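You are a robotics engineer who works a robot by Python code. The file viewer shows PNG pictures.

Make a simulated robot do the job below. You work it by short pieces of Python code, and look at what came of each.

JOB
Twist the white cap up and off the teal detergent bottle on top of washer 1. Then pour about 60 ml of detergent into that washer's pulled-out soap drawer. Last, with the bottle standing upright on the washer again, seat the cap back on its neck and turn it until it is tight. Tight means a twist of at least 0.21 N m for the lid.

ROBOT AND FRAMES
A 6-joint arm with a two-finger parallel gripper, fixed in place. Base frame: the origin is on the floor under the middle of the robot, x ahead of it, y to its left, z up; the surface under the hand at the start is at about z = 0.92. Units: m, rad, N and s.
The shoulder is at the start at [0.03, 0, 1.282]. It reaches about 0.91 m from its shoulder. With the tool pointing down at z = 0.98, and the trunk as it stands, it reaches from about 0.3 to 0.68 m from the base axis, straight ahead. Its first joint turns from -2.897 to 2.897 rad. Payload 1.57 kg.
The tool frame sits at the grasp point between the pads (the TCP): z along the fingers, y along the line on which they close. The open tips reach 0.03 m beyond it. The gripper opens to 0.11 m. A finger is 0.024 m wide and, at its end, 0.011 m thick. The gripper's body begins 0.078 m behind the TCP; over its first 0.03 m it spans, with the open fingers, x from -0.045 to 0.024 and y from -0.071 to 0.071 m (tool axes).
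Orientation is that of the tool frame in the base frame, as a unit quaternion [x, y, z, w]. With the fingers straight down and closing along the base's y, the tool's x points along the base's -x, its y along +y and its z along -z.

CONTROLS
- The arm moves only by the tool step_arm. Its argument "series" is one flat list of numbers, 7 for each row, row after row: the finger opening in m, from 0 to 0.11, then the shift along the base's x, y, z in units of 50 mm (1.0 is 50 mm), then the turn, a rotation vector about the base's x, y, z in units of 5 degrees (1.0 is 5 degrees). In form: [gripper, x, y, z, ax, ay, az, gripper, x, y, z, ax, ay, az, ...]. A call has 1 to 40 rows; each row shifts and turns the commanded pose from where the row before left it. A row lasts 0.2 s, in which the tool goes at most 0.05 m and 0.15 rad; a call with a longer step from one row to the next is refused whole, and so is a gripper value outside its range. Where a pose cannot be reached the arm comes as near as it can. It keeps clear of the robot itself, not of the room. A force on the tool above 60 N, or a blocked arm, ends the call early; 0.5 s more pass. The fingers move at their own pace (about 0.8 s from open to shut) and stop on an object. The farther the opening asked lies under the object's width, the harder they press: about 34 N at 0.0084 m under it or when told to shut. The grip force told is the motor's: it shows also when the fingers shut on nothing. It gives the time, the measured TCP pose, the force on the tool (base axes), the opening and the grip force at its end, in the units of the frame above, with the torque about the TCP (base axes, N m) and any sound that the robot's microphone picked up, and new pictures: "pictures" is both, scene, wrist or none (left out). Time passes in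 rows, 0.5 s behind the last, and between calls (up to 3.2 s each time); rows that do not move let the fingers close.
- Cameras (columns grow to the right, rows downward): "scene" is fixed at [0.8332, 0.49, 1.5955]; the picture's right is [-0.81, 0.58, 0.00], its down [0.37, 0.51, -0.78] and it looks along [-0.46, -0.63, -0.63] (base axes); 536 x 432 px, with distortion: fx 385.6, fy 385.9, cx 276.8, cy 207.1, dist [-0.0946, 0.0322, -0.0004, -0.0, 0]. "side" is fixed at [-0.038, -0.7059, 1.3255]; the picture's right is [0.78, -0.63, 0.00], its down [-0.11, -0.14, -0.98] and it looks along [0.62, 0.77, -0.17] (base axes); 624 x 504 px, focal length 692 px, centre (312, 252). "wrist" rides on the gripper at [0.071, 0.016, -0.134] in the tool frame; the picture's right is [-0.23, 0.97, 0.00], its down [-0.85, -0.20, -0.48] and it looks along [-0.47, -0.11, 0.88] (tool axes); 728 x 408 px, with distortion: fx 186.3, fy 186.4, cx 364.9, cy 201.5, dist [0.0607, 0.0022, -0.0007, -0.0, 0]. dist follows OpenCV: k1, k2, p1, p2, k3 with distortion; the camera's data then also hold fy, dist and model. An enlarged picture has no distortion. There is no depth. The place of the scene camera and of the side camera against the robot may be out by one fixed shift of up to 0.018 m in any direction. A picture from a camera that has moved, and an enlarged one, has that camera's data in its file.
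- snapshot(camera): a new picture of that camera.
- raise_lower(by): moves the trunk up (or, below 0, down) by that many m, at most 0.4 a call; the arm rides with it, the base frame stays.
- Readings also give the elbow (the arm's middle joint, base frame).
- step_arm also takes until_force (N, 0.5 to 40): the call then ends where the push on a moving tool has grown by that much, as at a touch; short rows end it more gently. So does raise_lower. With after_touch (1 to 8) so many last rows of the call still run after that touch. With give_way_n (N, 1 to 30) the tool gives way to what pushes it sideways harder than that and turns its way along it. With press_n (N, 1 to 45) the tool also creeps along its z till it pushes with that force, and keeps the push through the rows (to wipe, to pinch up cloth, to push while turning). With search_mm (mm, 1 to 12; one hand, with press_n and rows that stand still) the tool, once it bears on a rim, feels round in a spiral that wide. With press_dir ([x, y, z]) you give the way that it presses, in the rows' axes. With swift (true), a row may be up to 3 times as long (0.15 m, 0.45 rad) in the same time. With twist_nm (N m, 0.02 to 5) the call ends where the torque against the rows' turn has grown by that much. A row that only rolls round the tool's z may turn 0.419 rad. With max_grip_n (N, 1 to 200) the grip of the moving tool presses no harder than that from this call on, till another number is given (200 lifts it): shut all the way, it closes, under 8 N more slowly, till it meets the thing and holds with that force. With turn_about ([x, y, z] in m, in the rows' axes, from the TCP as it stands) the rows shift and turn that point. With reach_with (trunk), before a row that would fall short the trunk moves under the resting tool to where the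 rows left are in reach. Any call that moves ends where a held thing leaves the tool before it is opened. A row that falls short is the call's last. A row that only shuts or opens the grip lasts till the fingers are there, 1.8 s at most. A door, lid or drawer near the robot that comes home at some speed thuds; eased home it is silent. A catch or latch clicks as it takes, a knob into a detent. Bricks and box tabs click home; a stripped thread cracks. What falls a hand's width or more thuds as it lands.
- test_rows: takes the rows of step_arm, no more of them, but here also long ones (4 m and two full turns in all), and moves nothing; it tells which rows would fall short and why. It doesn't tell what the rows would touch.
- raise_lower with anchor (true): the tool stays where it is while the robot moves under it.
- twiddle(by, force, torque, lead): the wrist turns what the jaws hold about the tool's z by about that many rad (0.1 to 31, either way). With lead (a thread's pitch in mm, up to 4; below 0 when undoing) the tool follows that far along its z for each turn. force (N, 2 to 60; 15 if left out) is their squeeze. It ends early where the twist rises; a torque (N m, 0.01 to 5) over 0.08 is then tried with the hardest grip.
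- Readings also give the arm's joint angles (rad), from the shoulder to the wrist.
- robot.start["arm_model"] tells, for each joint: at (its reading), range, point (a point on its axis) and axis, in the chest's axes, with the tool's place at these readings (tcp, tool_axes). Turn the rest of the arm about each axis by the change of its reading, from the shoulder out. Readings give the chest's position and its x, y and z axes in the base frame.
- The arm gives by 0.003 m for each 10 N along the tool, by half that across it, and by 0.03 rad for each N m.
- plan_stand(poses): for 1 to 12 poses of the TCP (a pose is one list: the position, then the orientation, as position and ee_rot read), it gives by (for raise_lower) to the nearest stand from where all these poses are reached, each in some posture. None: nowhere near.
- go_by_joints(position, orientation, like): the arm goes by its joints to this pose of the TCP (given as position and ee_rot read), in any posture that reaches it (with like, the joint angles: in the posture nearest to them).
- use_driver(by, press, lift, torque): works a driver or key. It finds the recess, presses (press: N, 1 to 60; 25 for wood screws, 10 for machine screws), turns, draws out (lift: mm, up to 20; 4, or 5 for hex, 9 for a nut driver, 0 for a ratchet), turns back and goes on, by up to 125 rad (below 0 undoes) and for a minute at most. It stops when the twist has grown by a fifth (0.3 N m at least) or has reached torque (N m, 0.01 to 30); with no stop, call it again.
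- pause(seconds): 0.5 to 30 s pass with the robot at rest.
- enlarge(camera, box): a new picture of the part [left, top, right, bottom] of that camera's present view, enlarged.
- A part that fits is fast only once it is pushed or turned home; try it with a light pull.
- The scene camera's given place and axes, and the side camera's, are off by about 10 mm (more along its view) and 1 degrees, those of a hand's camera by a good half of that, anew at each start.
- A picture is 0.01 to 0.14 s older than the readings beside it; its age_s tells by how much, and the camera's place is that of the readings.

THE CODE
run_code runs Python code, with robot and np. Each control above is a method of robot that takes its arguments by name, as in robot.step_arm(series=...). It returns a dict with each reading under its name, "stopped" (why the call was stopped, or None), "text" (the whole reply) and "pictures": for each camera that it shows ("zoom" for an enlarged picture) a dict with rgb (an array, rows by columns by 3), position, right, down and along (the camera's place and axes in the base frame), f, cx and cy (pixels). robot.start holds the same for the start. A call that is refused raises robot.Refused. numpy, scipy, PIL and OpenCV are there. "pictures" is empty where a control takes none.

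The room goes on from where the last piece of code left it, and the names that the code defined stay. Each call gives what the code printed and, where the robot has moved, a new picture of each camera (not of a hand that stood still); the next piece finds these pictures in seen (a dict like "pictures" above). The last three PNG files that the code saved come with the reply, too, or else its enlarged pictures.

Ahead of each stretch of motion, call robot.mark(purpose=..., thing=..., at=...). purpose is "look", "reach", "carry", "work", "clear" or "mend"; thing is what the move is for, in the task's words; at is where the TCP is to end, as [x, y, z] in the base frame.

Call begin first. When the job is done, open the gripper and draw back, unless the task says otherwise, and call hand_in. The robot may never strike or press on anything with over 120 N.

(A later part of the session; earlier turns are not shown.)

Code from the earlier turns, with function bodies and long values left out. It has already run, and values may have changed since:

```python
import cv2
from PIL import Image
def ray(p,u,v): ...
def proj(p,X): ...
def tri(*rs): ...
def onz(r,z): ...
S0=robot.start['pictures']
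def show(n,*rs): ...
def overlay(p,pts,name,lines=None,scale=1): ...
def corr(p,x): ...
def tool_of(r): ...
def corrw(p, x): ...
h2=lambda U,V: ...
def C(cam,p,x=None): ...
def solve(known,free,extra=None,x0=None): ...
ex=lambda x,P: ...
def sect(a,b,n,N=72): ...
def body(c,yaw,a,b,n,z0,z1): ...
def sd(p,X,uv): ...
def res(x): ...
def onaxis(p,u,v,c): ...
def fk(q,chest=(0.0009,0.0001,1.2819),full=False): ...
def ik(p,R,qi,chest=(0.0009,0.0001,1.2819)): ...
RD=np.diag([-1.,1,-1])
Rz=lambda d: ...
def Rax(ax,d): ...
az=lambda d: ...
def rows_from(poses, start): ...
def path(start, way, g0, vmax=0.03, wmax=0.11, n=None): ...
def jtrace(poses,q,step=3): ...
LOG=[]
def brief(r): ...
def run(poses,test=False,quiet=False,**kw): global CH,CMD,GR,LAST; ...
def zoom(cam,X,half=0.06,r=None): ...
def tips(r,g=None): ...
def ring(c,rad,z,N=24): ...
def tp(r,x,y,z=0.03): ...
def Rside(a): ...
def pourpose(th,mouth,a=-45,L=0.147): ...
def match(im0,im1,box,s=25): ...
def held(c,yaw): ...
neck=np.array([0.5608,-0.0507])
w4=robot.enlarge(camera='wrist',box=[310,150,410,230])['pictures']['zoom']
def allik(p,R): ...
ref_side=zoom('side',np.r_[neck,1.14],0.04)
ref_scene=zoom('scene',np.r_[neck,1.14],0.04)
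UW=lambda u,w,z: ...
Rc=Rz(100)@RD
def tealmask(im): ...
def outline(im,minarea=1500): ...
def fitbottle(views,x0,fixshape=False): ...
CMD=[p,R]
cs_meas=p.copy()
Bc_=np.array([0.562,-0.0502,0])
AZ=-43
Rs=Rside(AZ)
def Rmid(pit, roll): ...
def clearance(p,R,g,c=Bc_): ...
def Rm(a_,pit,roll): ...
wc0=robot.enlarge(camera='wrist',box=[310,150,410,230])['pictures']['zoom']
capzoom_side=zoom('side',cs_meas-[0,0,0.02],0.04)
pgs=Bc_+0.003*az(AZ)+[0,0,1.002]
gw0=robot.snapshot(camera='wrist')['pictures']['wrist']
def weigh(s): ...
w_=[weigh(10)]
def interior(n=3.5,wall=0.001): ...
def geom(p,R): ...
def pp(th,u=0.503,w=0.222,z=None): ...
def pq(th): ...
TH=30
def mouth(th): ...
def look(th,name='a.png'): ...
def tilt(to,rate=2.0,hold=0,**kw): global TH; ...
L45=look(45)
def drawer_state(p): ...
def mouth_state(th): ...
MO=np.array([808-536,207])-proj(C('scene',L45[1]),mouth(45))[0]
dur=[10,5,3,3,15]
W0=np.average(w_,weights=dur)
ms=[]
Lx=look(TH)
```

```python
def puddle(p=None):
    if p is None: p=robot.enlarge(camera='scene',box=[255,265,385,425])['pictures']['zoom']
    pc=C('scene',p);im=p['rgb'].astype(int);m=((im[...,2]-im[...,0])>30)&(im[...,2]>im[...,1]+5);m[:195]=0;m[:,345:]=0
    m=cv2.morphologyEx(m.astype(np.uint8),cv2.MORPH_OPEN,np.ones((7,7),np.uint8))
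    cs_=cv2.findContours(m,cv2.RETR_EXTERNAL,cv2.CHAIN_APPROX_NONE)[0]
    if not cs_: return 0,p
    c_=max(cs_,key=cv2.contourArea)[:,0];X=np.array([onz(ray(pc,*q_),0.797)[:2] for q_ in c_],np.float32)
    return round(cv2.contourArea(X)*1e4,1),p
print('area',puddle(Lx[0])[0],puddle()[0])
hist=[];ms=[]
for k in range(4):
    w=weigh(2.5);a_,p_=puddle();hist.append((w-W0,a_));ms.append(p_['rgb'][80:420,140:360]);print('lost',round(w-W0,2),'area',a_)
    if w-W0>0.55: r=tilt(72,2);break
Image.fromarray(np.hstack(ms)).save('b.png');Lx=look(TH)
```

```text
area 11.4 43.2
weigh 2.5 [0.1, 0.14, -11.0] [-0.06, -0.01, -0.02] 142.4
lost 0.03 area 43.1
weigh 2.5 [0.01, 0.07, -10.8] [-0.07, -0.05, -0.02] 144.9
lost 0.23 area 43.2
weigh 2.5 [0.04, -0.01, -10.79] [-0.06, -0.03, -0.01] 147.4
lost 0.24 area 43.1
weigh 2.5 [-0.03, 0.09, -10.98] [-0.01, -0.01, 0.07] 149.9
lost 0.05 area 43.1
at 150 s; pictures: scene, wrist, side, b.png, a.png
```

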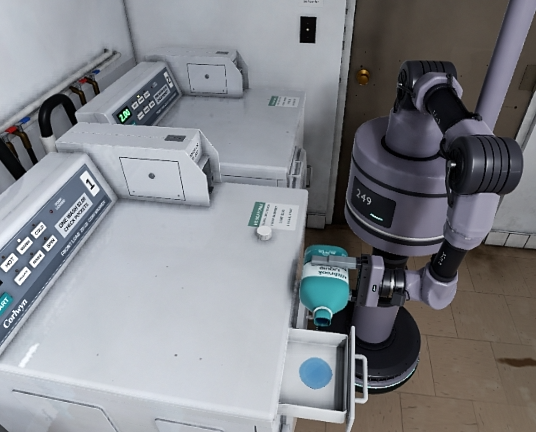

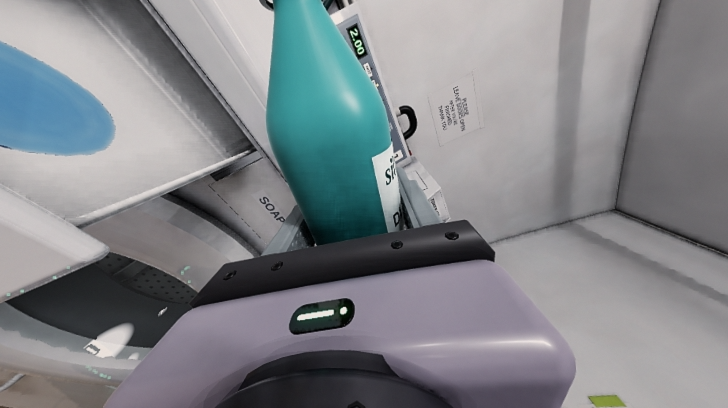

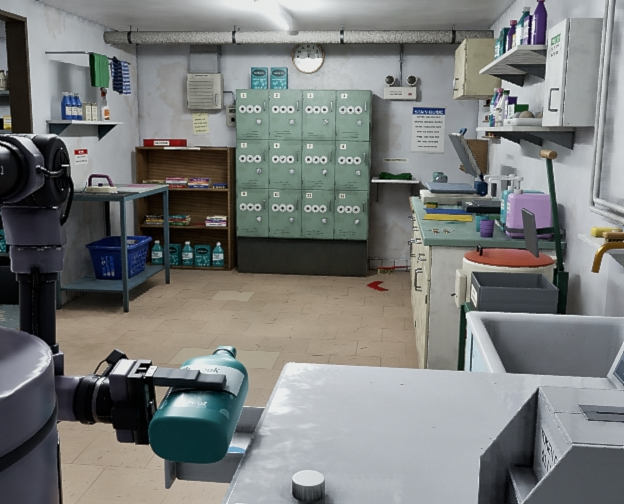

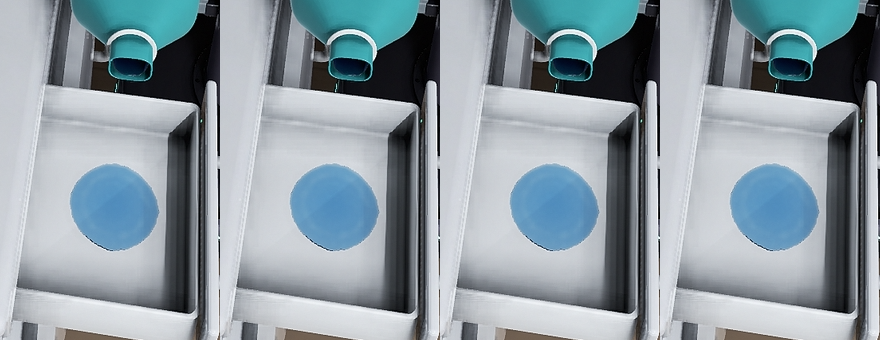

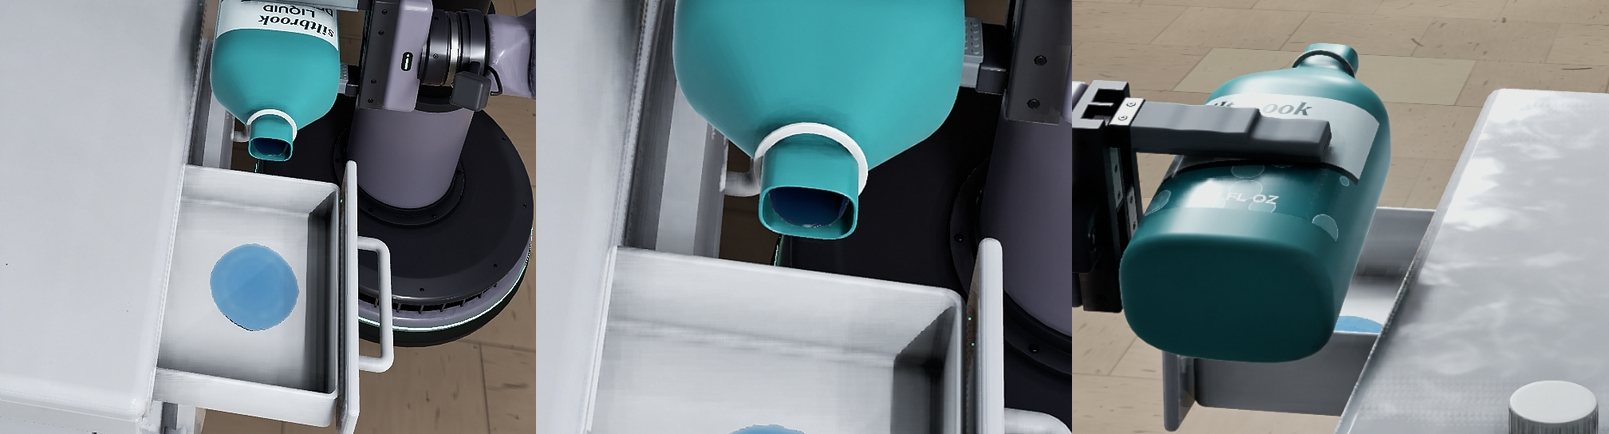

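```python
r=tilt(79.0,0.34)
ms=[]
def settle(maxn=6):
    last=-1
    for k in range(maxn):
        w=weigh(2);a_,p_=puddle();ms.append(p_['rgb'][80:420,140:360]);print('lost',round(w-W0,2),'area',a_)
        if abs(a_-last)<0.6: break
        last=a_
settle()
w=weigh(20);print('LOST',w-W0)
Image.fromarray(np.hstack(ms)).save('b.png');Lx=look(TH);print(puddle(Lx[0])[0])
```

```text
tilt 79.0 None [-0.4, -0.8, -11.5] None [-0.04, -0.03, -0.02] 150.7 []
weigh 2 [0.21, -0.06, -10.83] [-0.01, -0.05, 0.0] 153.1
lost 0.2 area 72.7
weigh 2 [-0.11, -0.07, -10.72] [-0.01, -0.02, 0.01] 156.2
lost 0.31 area 107.7
weigh 2 [-0.01, 0.04, -10.54] [-0.05, -0.03, 0.03] 158.2
lost 0.49 area 107.7
weigh 20 [0.04, -0.03, -10.73] [-0.06, 0.0, 0.0] 178.2
LOST 0.304722222222221
107.7
at 178 s; pictures: scene, wrist, side, b.png, a.png
```

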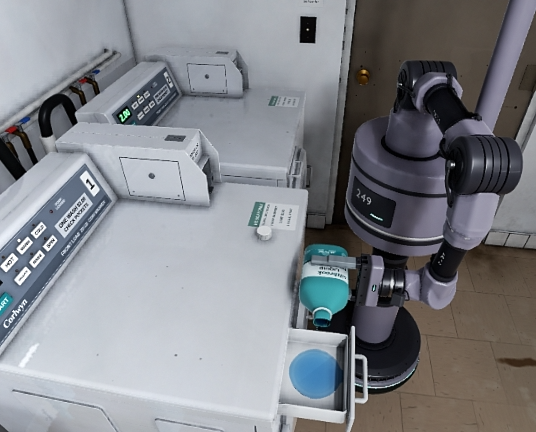

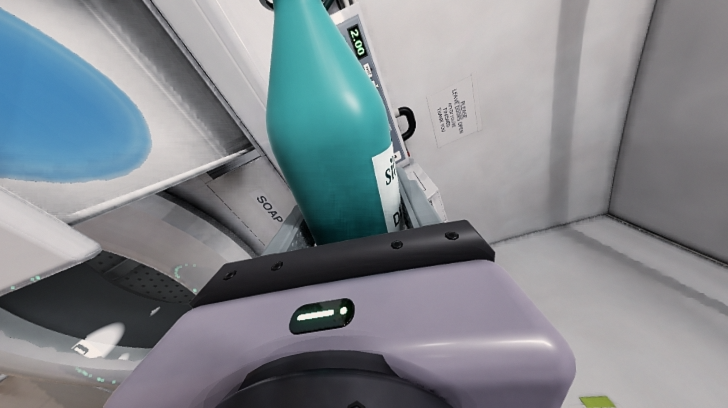

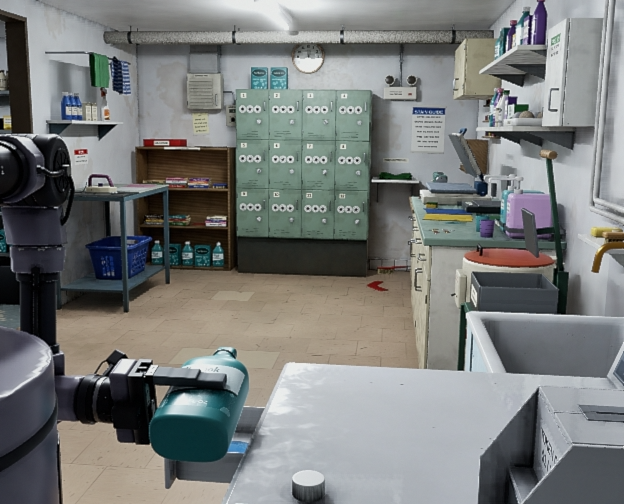

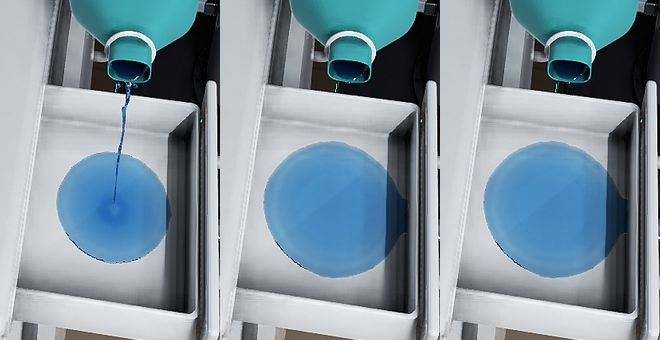

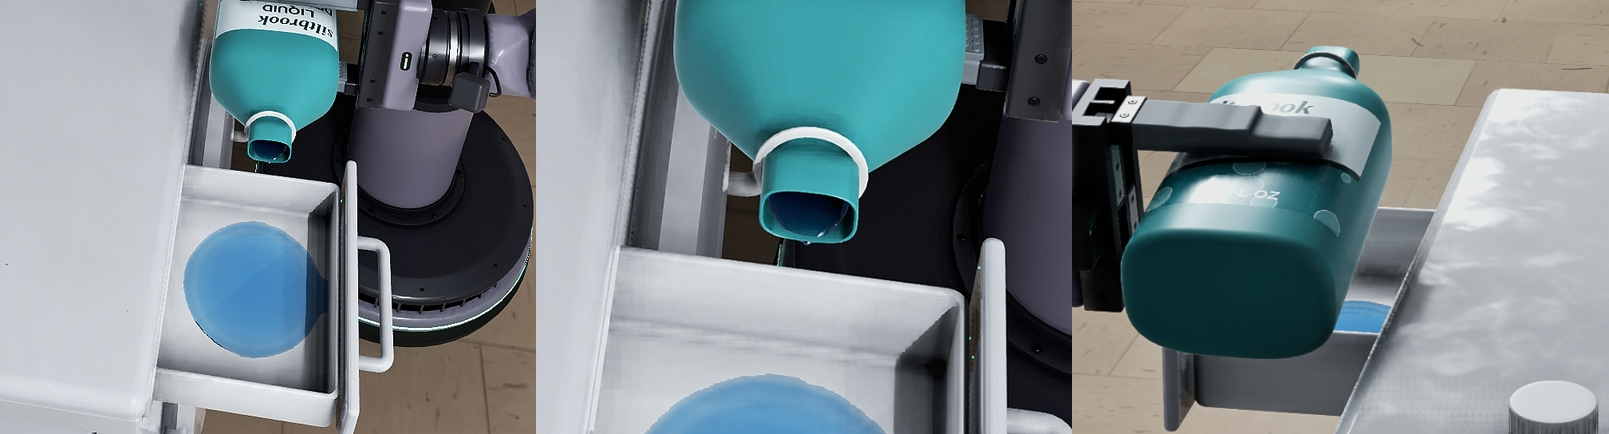

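```python
for r_ in LOG[-4:]:
    p,R=tool_of(r_);print(np.degrees(np.arccos(R[2,0])),r_['joint angles'])
r=tilt(80.0,0.34);p,R=tool_of(r);print(np.degrees(np.arccos(R[2,0])),r['joint angles'])
ms=[];settle()
w80=[weigh(25)];print('LOST',w80[0]-W0)
Image.fromarray(np.hstack(ms)).save('b.png');Lx=look(TH);print(puddle(Lx[0])[0])
```

```text
75.45131015600924 [-0.908, 1.489, 0.0, 1.78, -2.058, 1.894, -1.798]
76.43002752037799 [-0.906, 1.487, 0.0, 1.784, -2.058, 1.89, -1.813]
77.85370161851215 [-0.911, 1.482, 0.0, 1.792, -2.051, 1.883, -1.827]
78.36816027116639 [-0.908, 1.482, 0.0, 1.794, -2.054, 1.887, -1.838]
tilt 80.0 None [-0.4, 0.0, -10.7] None [-0.03, 0.0, 0.03] 178.8 []
79.62457620876738 [-0.909, 1.484, 0.0, 1.794, -2.056, 1.892, -1.861]
weigh 2 [0.08, -0.1, -10.71] [-0.02, 0.03, 0.04] 181.2
lost 0.32 area 138.0
weigh 2 [-0.03, -0.13, -10.6] [-0.02, 0.0, -0.02] 183.8
lost 0.43 area 145.3
weigh 2 [0.04, 0.11, -10.55] [-0.03, -0.01, -0.03] 185.8
lost 0.48 area 145.3
weigh 25 [-0.04, 0.02, -10.62] [-0.04, 0.05, -0.02] 210.8
LOST 0.4147222222222222
145.6
at 211 s; pictures: scene, wrist, side, b.png, a.png
```

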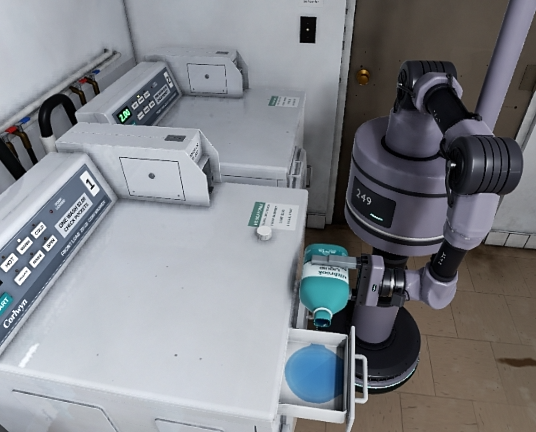

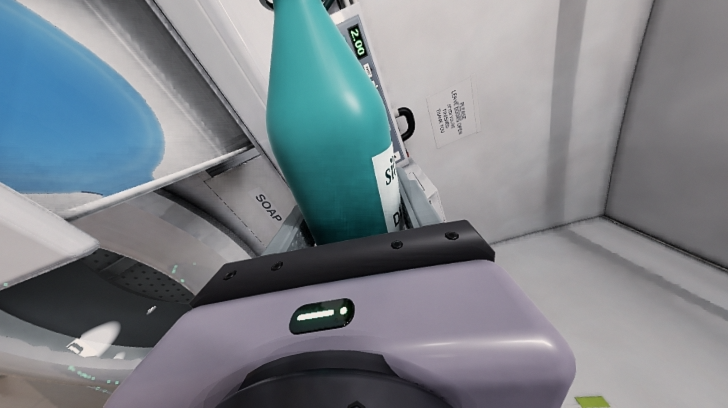

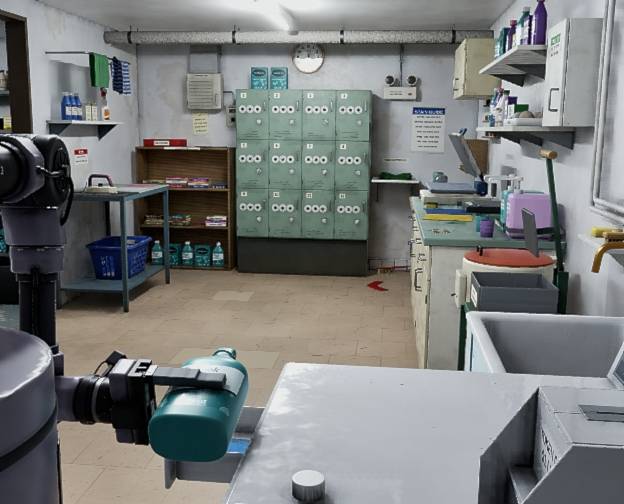

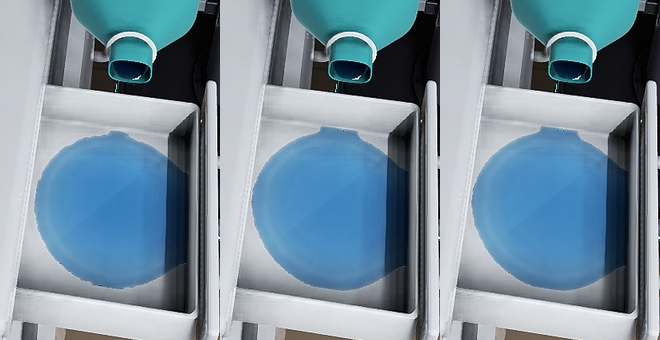

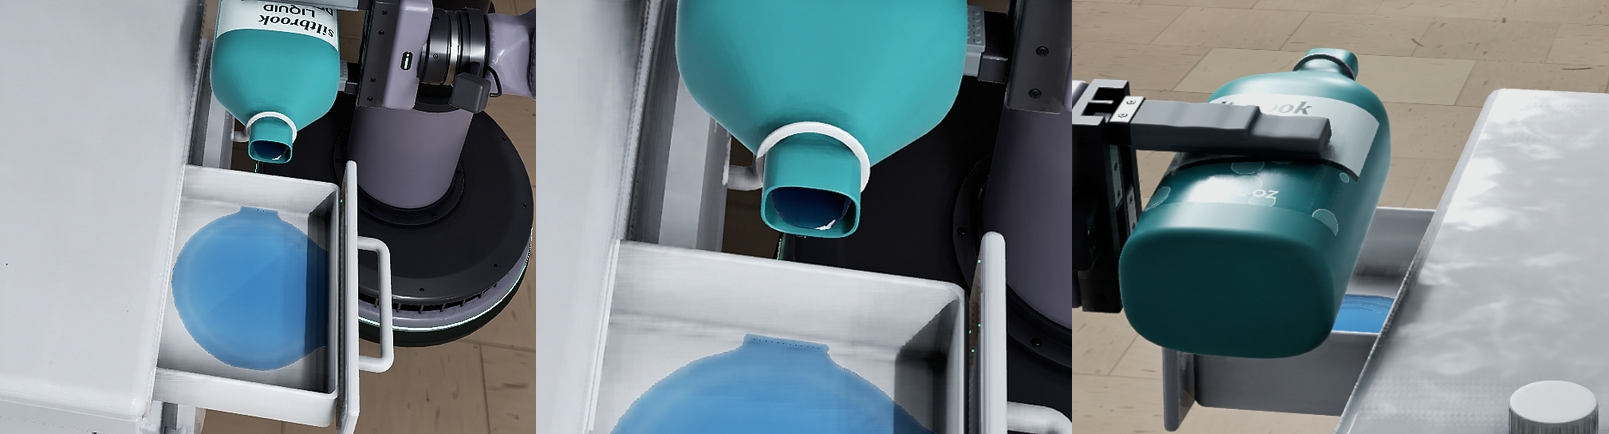

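```python
r=tilt(81.05,0.36);p,R=tool_of(r);print(np.degrees(np.arccos(R[2,0])),r['joint angles'])
ms=[];settle()
w81=[weigh(25)];print('LOST',w81[0]-W0)
Image.fromarray(np.hstack(ms)).save('b.png');Lx=look(TH);print(puddle(Lx[0])[0])
```

```text
tilt 81.05 None [0.7, 0.6, -10.2] None [-0.09, 0.02, 0.03] 211.7 []
80.53784782950488 [-0.909, 1.482, 0.0, 1.785, -2.047, 1.888, -1.887]
weigh 2 [-0.24, 0.01, -10.28] [-0.09, -0.01, 0.01] 214.1
lost 0.75 area 180.9
weigh 2 [-0.04, 0.04, -10.43] [-0.03, 0.03, 0.03] 217.1
lost 0.6 area 187.0
weigh 2 [-0.11, 0.0, -10.47] [-0.07, -0.01, -0.01] 219.1
lost 0.56 area 187.1
weigh 25 [-0.07, 0.0, -10.34] [-0.07, -0.03, -0.01] 244.1
LOST 0.6947222222222216
187.0
at 244 s; pictures: scene, wrist, side, b.png, a.png
```

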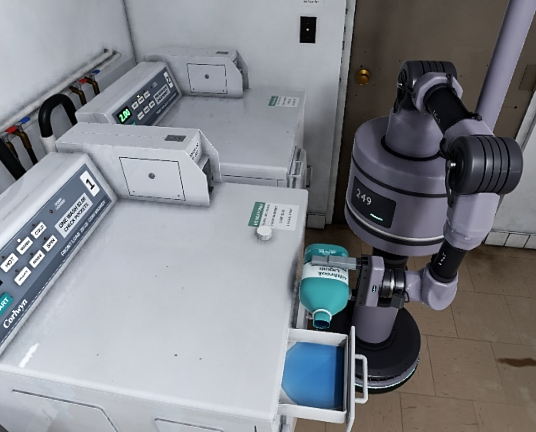

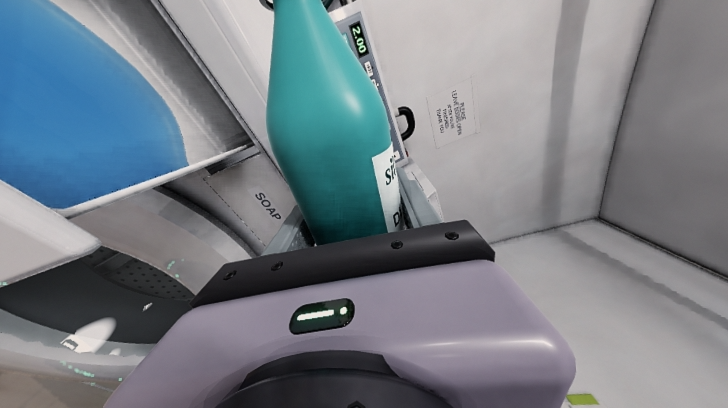

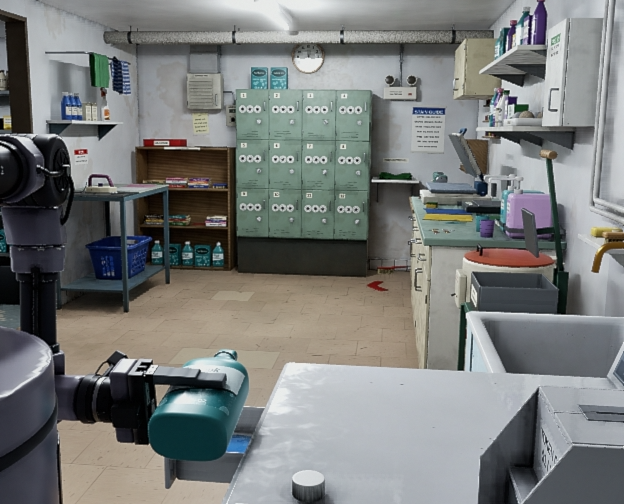

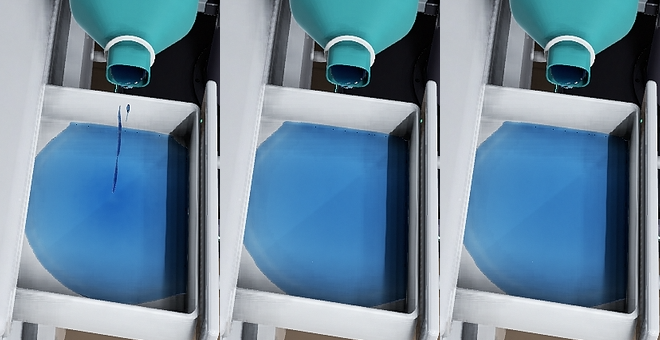

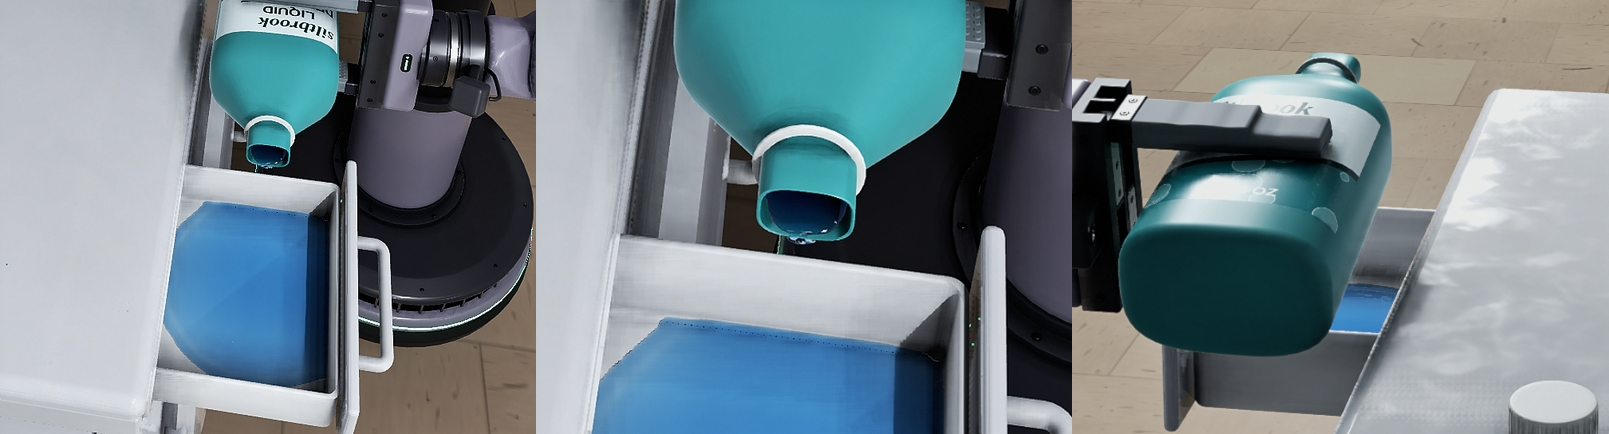

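```python
ths=81.05-np.cumsum([1,2,3,4]+[4.5]*14+[3.5,2.5,1.5,0.55]);print(ths[-1])
ps=[(0.0,*pq(max(t,0))) for t in ths]
robot.mark(purpose='work',thing='pour detergent into the soap drawer',at=list(map(float,pq(0)[0])))
r=run(ps,quiet=True);print(r['stopped'],r['position']);TH=0
gw1=robot.snapshot(camera='wrist')['pictures']['wrist']
print('slip in grip',match(gw0['rgb'],gw1['rgb'],(365,145,400,228),8))
ps=path(CMD,[(0.0,(CMD[0]+pgs)/2*[1,1,0]+[0,0,1.027],Rside(-44)),(0.0,pgs+[0,0,0.012],Rs)],0.0,vmax=0.016)
print(min(min(geom(p_,R_).values()) for g,p_,R_ in ps))
robot.mark(purpose='carry',thing='teal detergent bottle',at=list(map(float,pgs)))
r=run(ps);r22=r
wf=weigh(15);print('LOST',wf-W0)
dz=robot.enlarge(camera='scene',box=[235,270,395,432])
```

```text
0.0
None [0.5118, 0.1971, 1.0249]
slip in grip (array([0.0547, 0.0001]), np.float32(0.97323537))
0.012
time_s: 254.0
position: [0.5636, -0.0532, 1.0146]
ee_rot: [0.659, -0.259, 0.658, 0.257]
wrist_force: [-0.6, 0.5, -10.5]
wrist_torque: [-0.06, -0.06, 0.0]
grip_width: 0.0697
gripper_force: 34.5
joint angles: [-0.305, 1.319, 0.0, 1.843, -2.709, 1.923, -0.602]
joints allow a turn about the tool's z of: [3.491, -2.269]
chest position: [-0.0006, -0.0004, 1.2811]
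stopped None err [-0.0006 -0.001   0.0006] 0.28
weigh 15 [0.0, -0.05, -10.33] [-0.01, -0.02, 0.0] 269.4
LOST 0.7047222222222214
at 269 s; pictures: scene, wrist, side, 261_zoom.png
```

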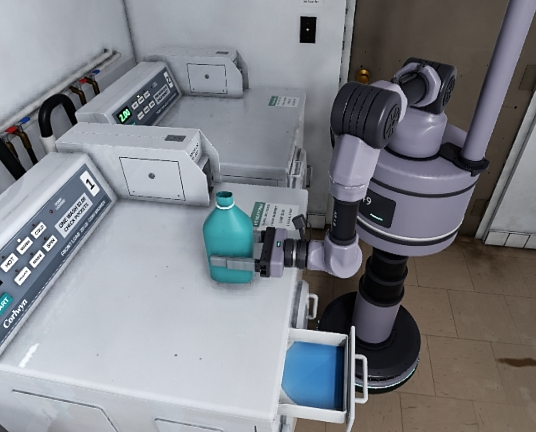

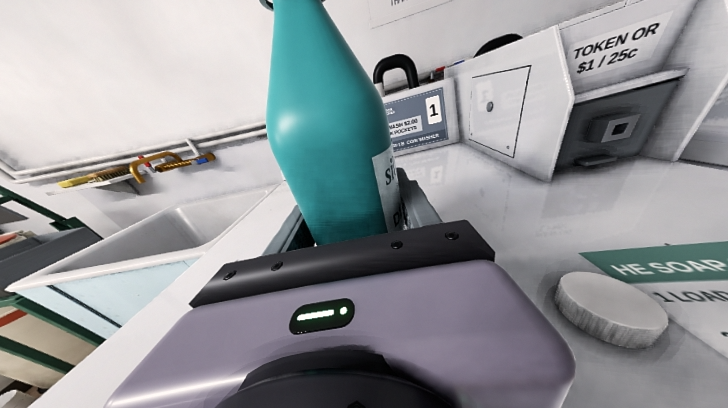

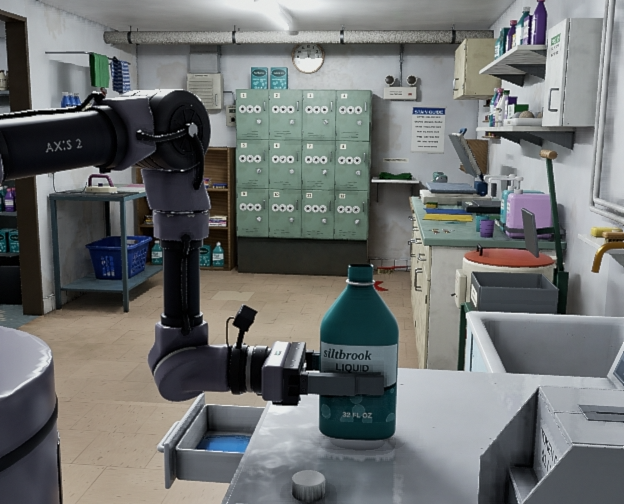

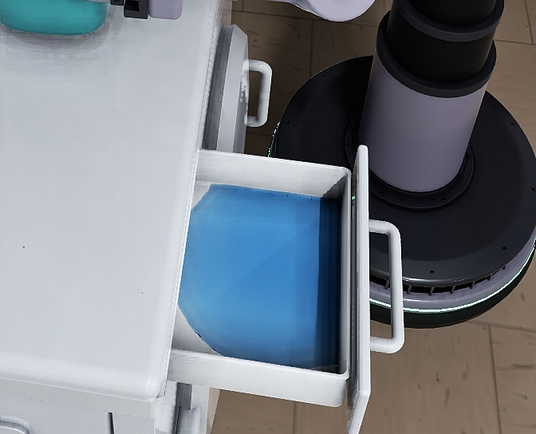

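```python
p,R=CMD
robot.mark(purpose='carry',thing='teal detergent bottle',at=list(map(float,pgs)))
r=run([(0.0,p-[0,0,0.002*k],R) for k in range(1,11)],until_force=9);r23=r
cw=onz(ray(C('wrist',wc0),368,259),0.9395);print('cap from wrist',cw,cs_meas)
cz=zoom('scene',cs_meas-[0,0,0.02],0.04)
overlay(C('side',capzoom_side),ring(cw,0.018,0.9395),'a.png')
```

```text
time_s: 271.6
position: [0.5625, -0.0532, 1.0019]
ee_rot: [0.658, -0.26, 0.658, 0.258]
wrist_force: [0.2, -0.5, -8.6]
wrist_torque: [-0.05, -0.01, -0.01]
grip_width: 0.0697
gripper_force: 33.7
joint angles: [-0.307, 1.354, 0.0, 1.81, -2.709, 1.925, -0.602]
joints allow a turn about the tool's z of: [3.491, -2.269]
chest position: [-0.0009, -0.0004, 1.2811]
stopped in row 9: the force on the tool changed by as much as was asked; the commanded pose now lies on the row's line, as far along as the tool got
stopped stopped in row 9: the force on the tool changed by as much as was asked; the commanded pose now lies on the row's line, as far along as the tool got err [-0.0017 -0.001   0.0079] 0.16
cap from wrist [ 0.4173 -0.1272  0.9395] [ 0.4217 -0.13    0.9503]
at 272 s; pictures: scene, wrist, side, a.png
```

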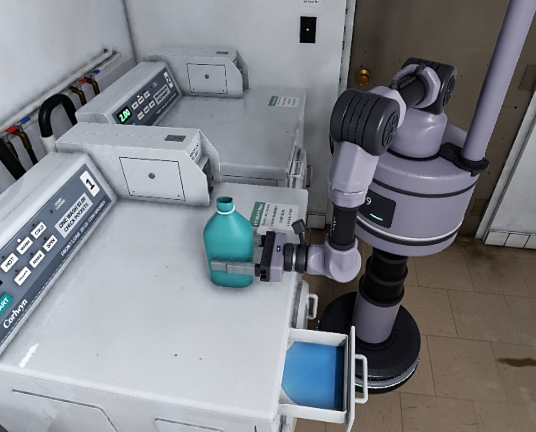

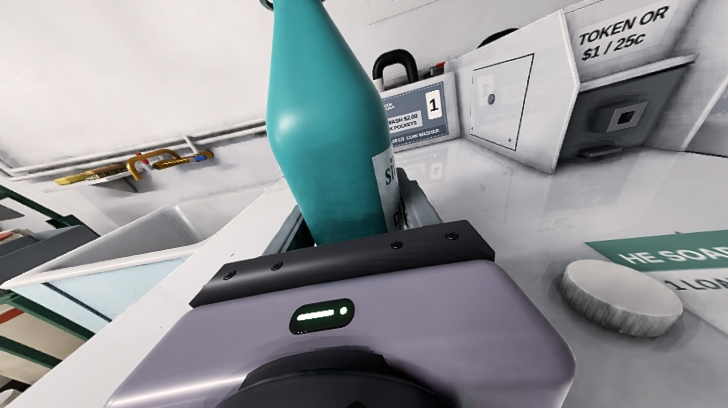

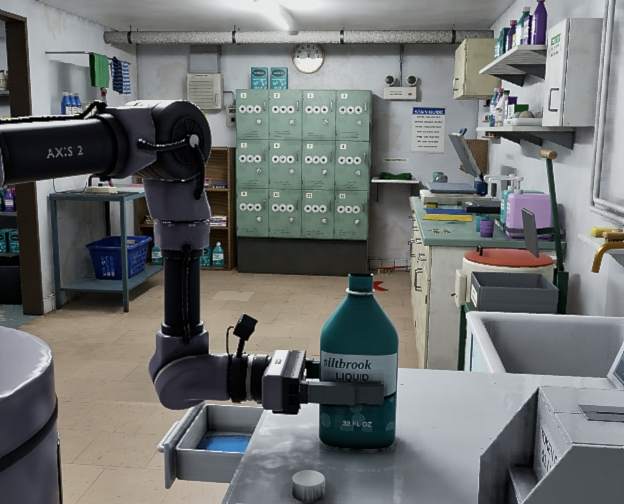

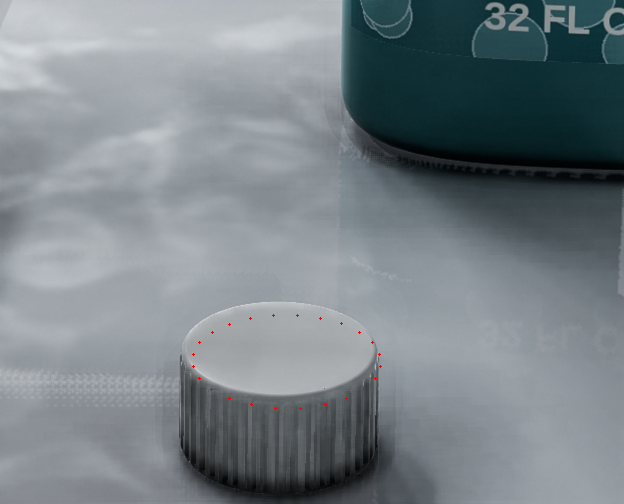

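```python
p,R=CMD;R=Rs;CMD=[p,R]
# where the cap lay relative to the hand when released, using the centred-cap picture as reference
def capintool(pz,r,uv,depth):
    P_,R_=tool_of(r);o,d=ray(C('wrist',pz),*uv);o=R_.T@(o-P_);d=R_.T@d;return o+d*(depth-o[2])/d[2]
def camtool(pz):
    q=dict(pz);q.update(position=np.array([0.071,0.016,-0.134]),right=RW[:,0],down=RW[:,1],along=RW[:,2]);return C('wrist',q)
RW=RD.T@np.stack([S0['wrist'][k] for k in('right','down','along')],1)
def intool(pz,uv,depth):
    o,d=ray(camtool(pz),*uv);return o+d*(depth-o[2])/d[2]
e0=intool(w4,(352,256),0.0013);e1=intool(wc0,(368,259),0.011);print(e0,e1)
capxy=cs_meas+Rc@((e1-e0)*[1,1,0]);print(capxy)
pa=np.r_[capxy[:2],0.982]
pr=p-[0,0,0.0025]
ps0=[(0.0,p-[0,0,0.0015],R),(0.0,pr,R),(0.11,pr,R)]
way=[(0.11,Bc_-0.05*az(AZ)+[0,0,1.002],Rs),(0.11,Bc_-0.105*az(AZ)+[0,0,1.008],Rs),(0.085,UW(0.295,0.315,1.03),Rm(-52,68,2)),(0.06,UW(0.203,0.347,1.04),Rm(-72,32,3)),(0.058,pa+[-0.002,0,0.02],Rm(-80,4,0)),(0.056,pa,Rc)]
ps=path(ps0[-1][1:],way,0.11,vmax=0.02,wmax=0.09)
print(len(ps),[round(float(clearance(p_,R_,g)[0]),3) for g,p_,R_ in ps])
run(ps0+ps,test=True)
```

```text
[0.0004 0.0016 0.0013] [-0.0058  0.0028  0.011 ]
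[ 0.4195 -0.1241  0.9503]
28 [0.018, 0.019, 0.02, 0.019, 0.017, 0.02, 0.032, 0.03, 0.031, 0.031, 0.029, 0.027, 0.024, 0.023, 0.031, 0.044, 0.055, 0.053, 0.051, 0.053, 0.053, 0.054, 0.043, 0.032, 0.025, 0.023, 0.024, 0.025]
every row is in reach
at 272 s; pictures: scene, wrist, side
```

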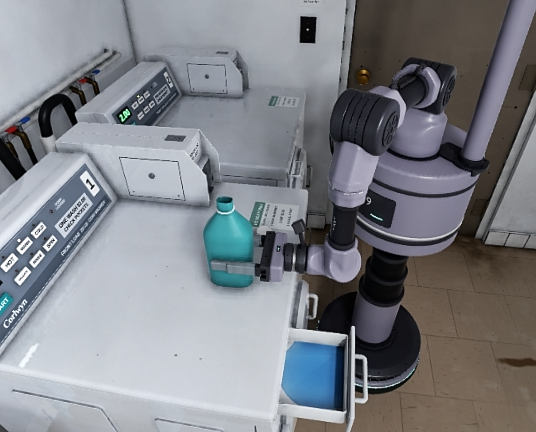

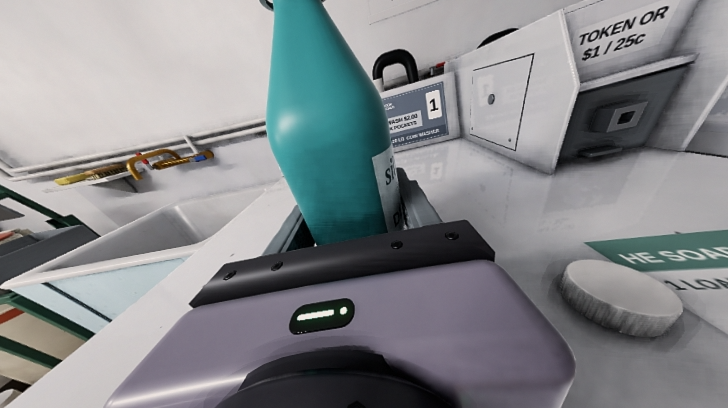

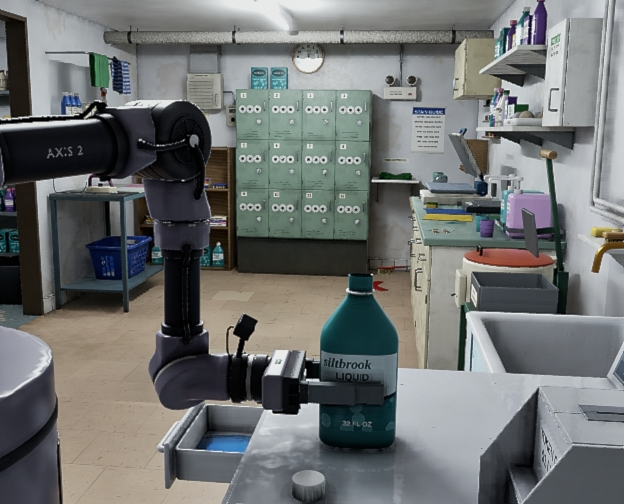

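```python
robot.mark(purpose='clear',thing='teal detergent bottle',at=list(map(float,Bc_-0.105*az(AZ)+[0,0,1.008])))
r=run(ps0,quiet=True);print(r['stopped'],r['position'],r['grip_width'],r['wrist_force'])
ns={c:zoom(c,np.r_[neck,1.14],0.04) for c in('scene','side')}
robot.mark(purpose='reach',thing='white cap',at=list(map(float,np.r_[capxy[:2],0.951])))
r=run(ps);r24=r
wc1=robot.enlarge(camera='wrist',box=[310,150,410,230])['pictures']['zoom']
cz=zoom('scene',cs_meas-[0,0,0.01],0.04)
Image.fromarray(wc1['rgb']).save('a.png')
Image.fromarray(np.hstack([ref_side['rgb'],ns['side']['rgb']])).save('b.png')
Image.fromarray(np.hstack([ref_scene['rgb'],ns['scene']['rgb'],cz['rgb']])).save('c.png')
```

```text
None [0.5628, -0.0527, 0.9987] 0.1095 [-0.3, 1.3, 0.0]
time_s: 279.2
position: [0.4191, -0.1241, 0.9809]
ee_rot: [0.766, -0.643, -0.002, 0.002]
wrist_force: [0.0, 0.3, -0.5]
wrist_torque: [0.02, 0.0, -0.02]
grip_width: 0.0566
gripper_force: 0.1
joint angles: [0.307, 0.754, 0.0, 2.018, -0.117, 0.431, -2.152]
joints allow a turn about the tool's z of: [5.061, -0.873]
chest position: [0.0001, 0.0005, 1.282]
stopped None err [-0.0004 -0.     -0.0011] 0.32
at 279 s; pictures: scene, wrist, side, a.png, b.png, c.png
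```

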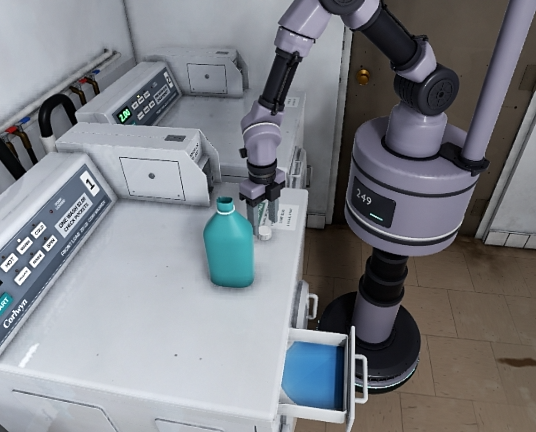

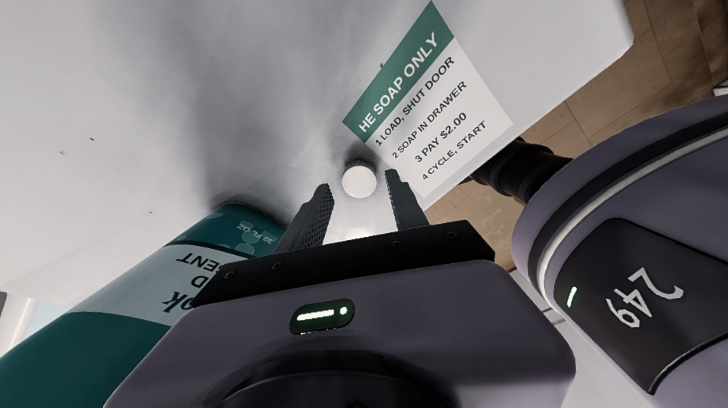

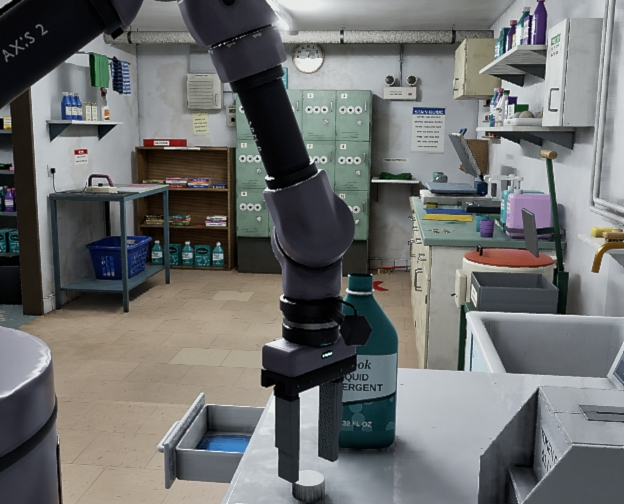

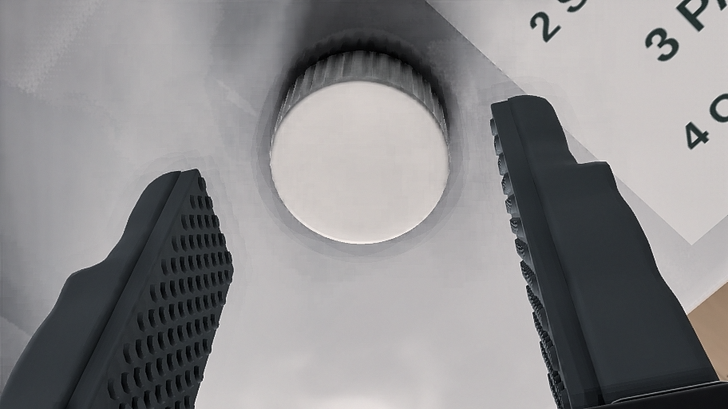

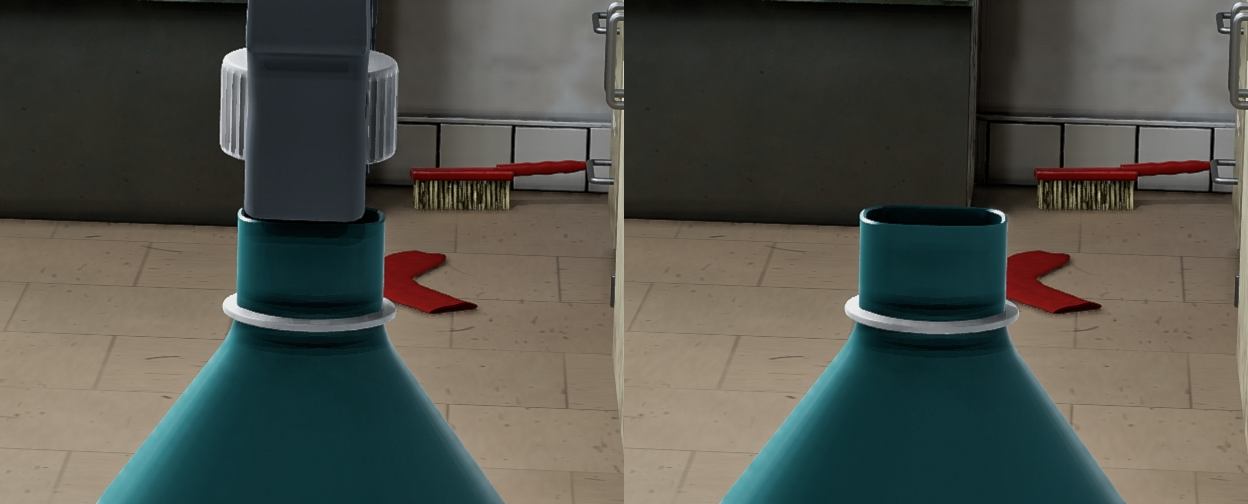

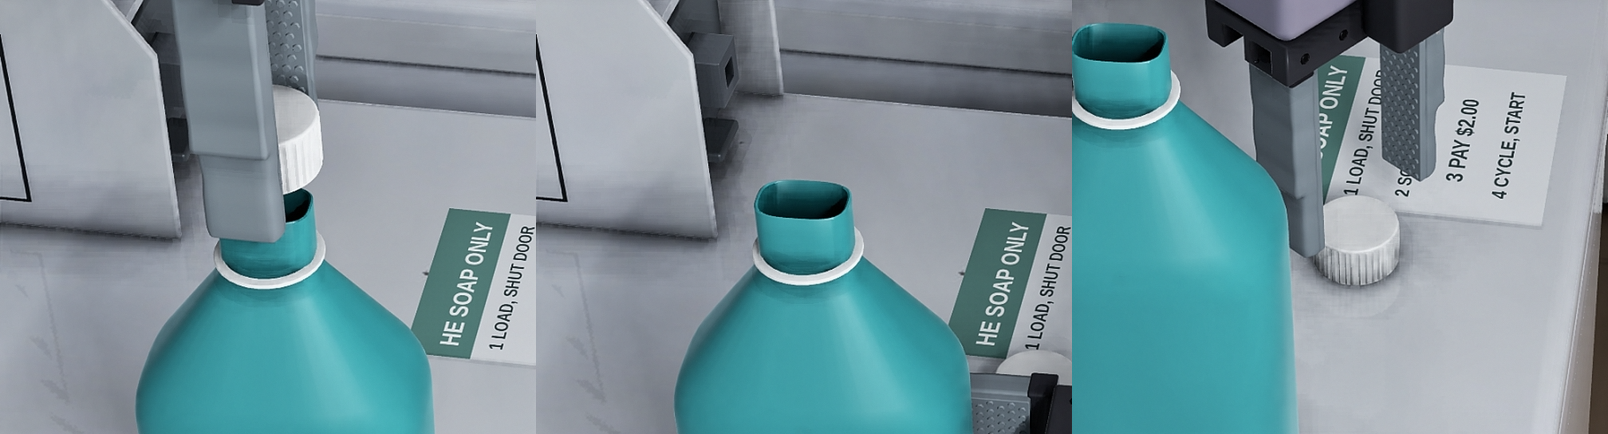

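```python
def neckshift(zs,zsc):
    d1,m1=match(ref_side['rgb'],zs['rgb'],(215,285,405,345));d2,m2=match(ref_scene['rgb'],zsc['rgb'],(208,245,332,296))
    A,B_=C('side',ref_side),C('scene',ref_scene);X=np.r_[neck,1.126]
    Y,e=tri(ray(A,*(proj(A,X)[0]+d1)),ray(B_,*(proj(B_,X)[0]+d2)));print('neck shift',Y-X,m1,m2,e);return Y-X
dn=neckshift(zoom('side',np.r_[neck,1.14],0.04) if False else ns['side'],zoom('scene',np.r_[neck,1.14],0.04))
e2=intool(wc1,(360,162),0.0414)-e0;print('cap offset in tool',e2)
pk=CMD[0]+Rc@(e2*[1,1,0]);pk[2]=0.9528
print(pk)
robot.mark(purpose='reach',thing='white cap',at=list(map(float,pk)))
ps=path(CMD,[(0.05,pk,Rc)],0.056,vmax=0.01)
r=run(ps+[(0.05,pk,Rc),(0.0,pk,Rc)]);r25=r
wc2=robot.enlarge(camera='wrist',box=[310,150,410,230])['pictures']['zoom']
cz=zoom('side',cs_meas-[0,0,0.01],0.04)
```

```text
neck shift [-0.0017 -0.0013  0.0001] 0.9885018 0.9621005 [np.float64(2.93155058632326e-06), np.float64(2.931550586214389e-06)]
cap offset in tool [0.0003 0.0006 0.0401]
[ 0.419  -0.1245  0.9528]
time_s: 281.9
position: [0.4181, -0.1236, 0.9524]
ee_rot: [0.765, -0.644, -0.003, -0.002]
wrist_force: [-0.7, 0.7, 0.4]
mean force: [-0.01, -0.17, 0.06]
wrist_torque: [0.0, -0.01, -0.02]
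grip_width: 0.0366
gripper_force: 34.1
joint angles: [0.312, 0.833, 0.0, 2.002, -0.079, 0.36, -2.157]
joints allow a turn about the tool's z of: [5.061, -0.873]
chest position: [0.0001, 0.0007, 1.282]
stopped None err [-0.0009  0.0009 -0.0004] 0.45
at 282 s; pictures: scene, wrist, side, 275_zoom.png, 277_zoom.png, 278_zoom.png
```

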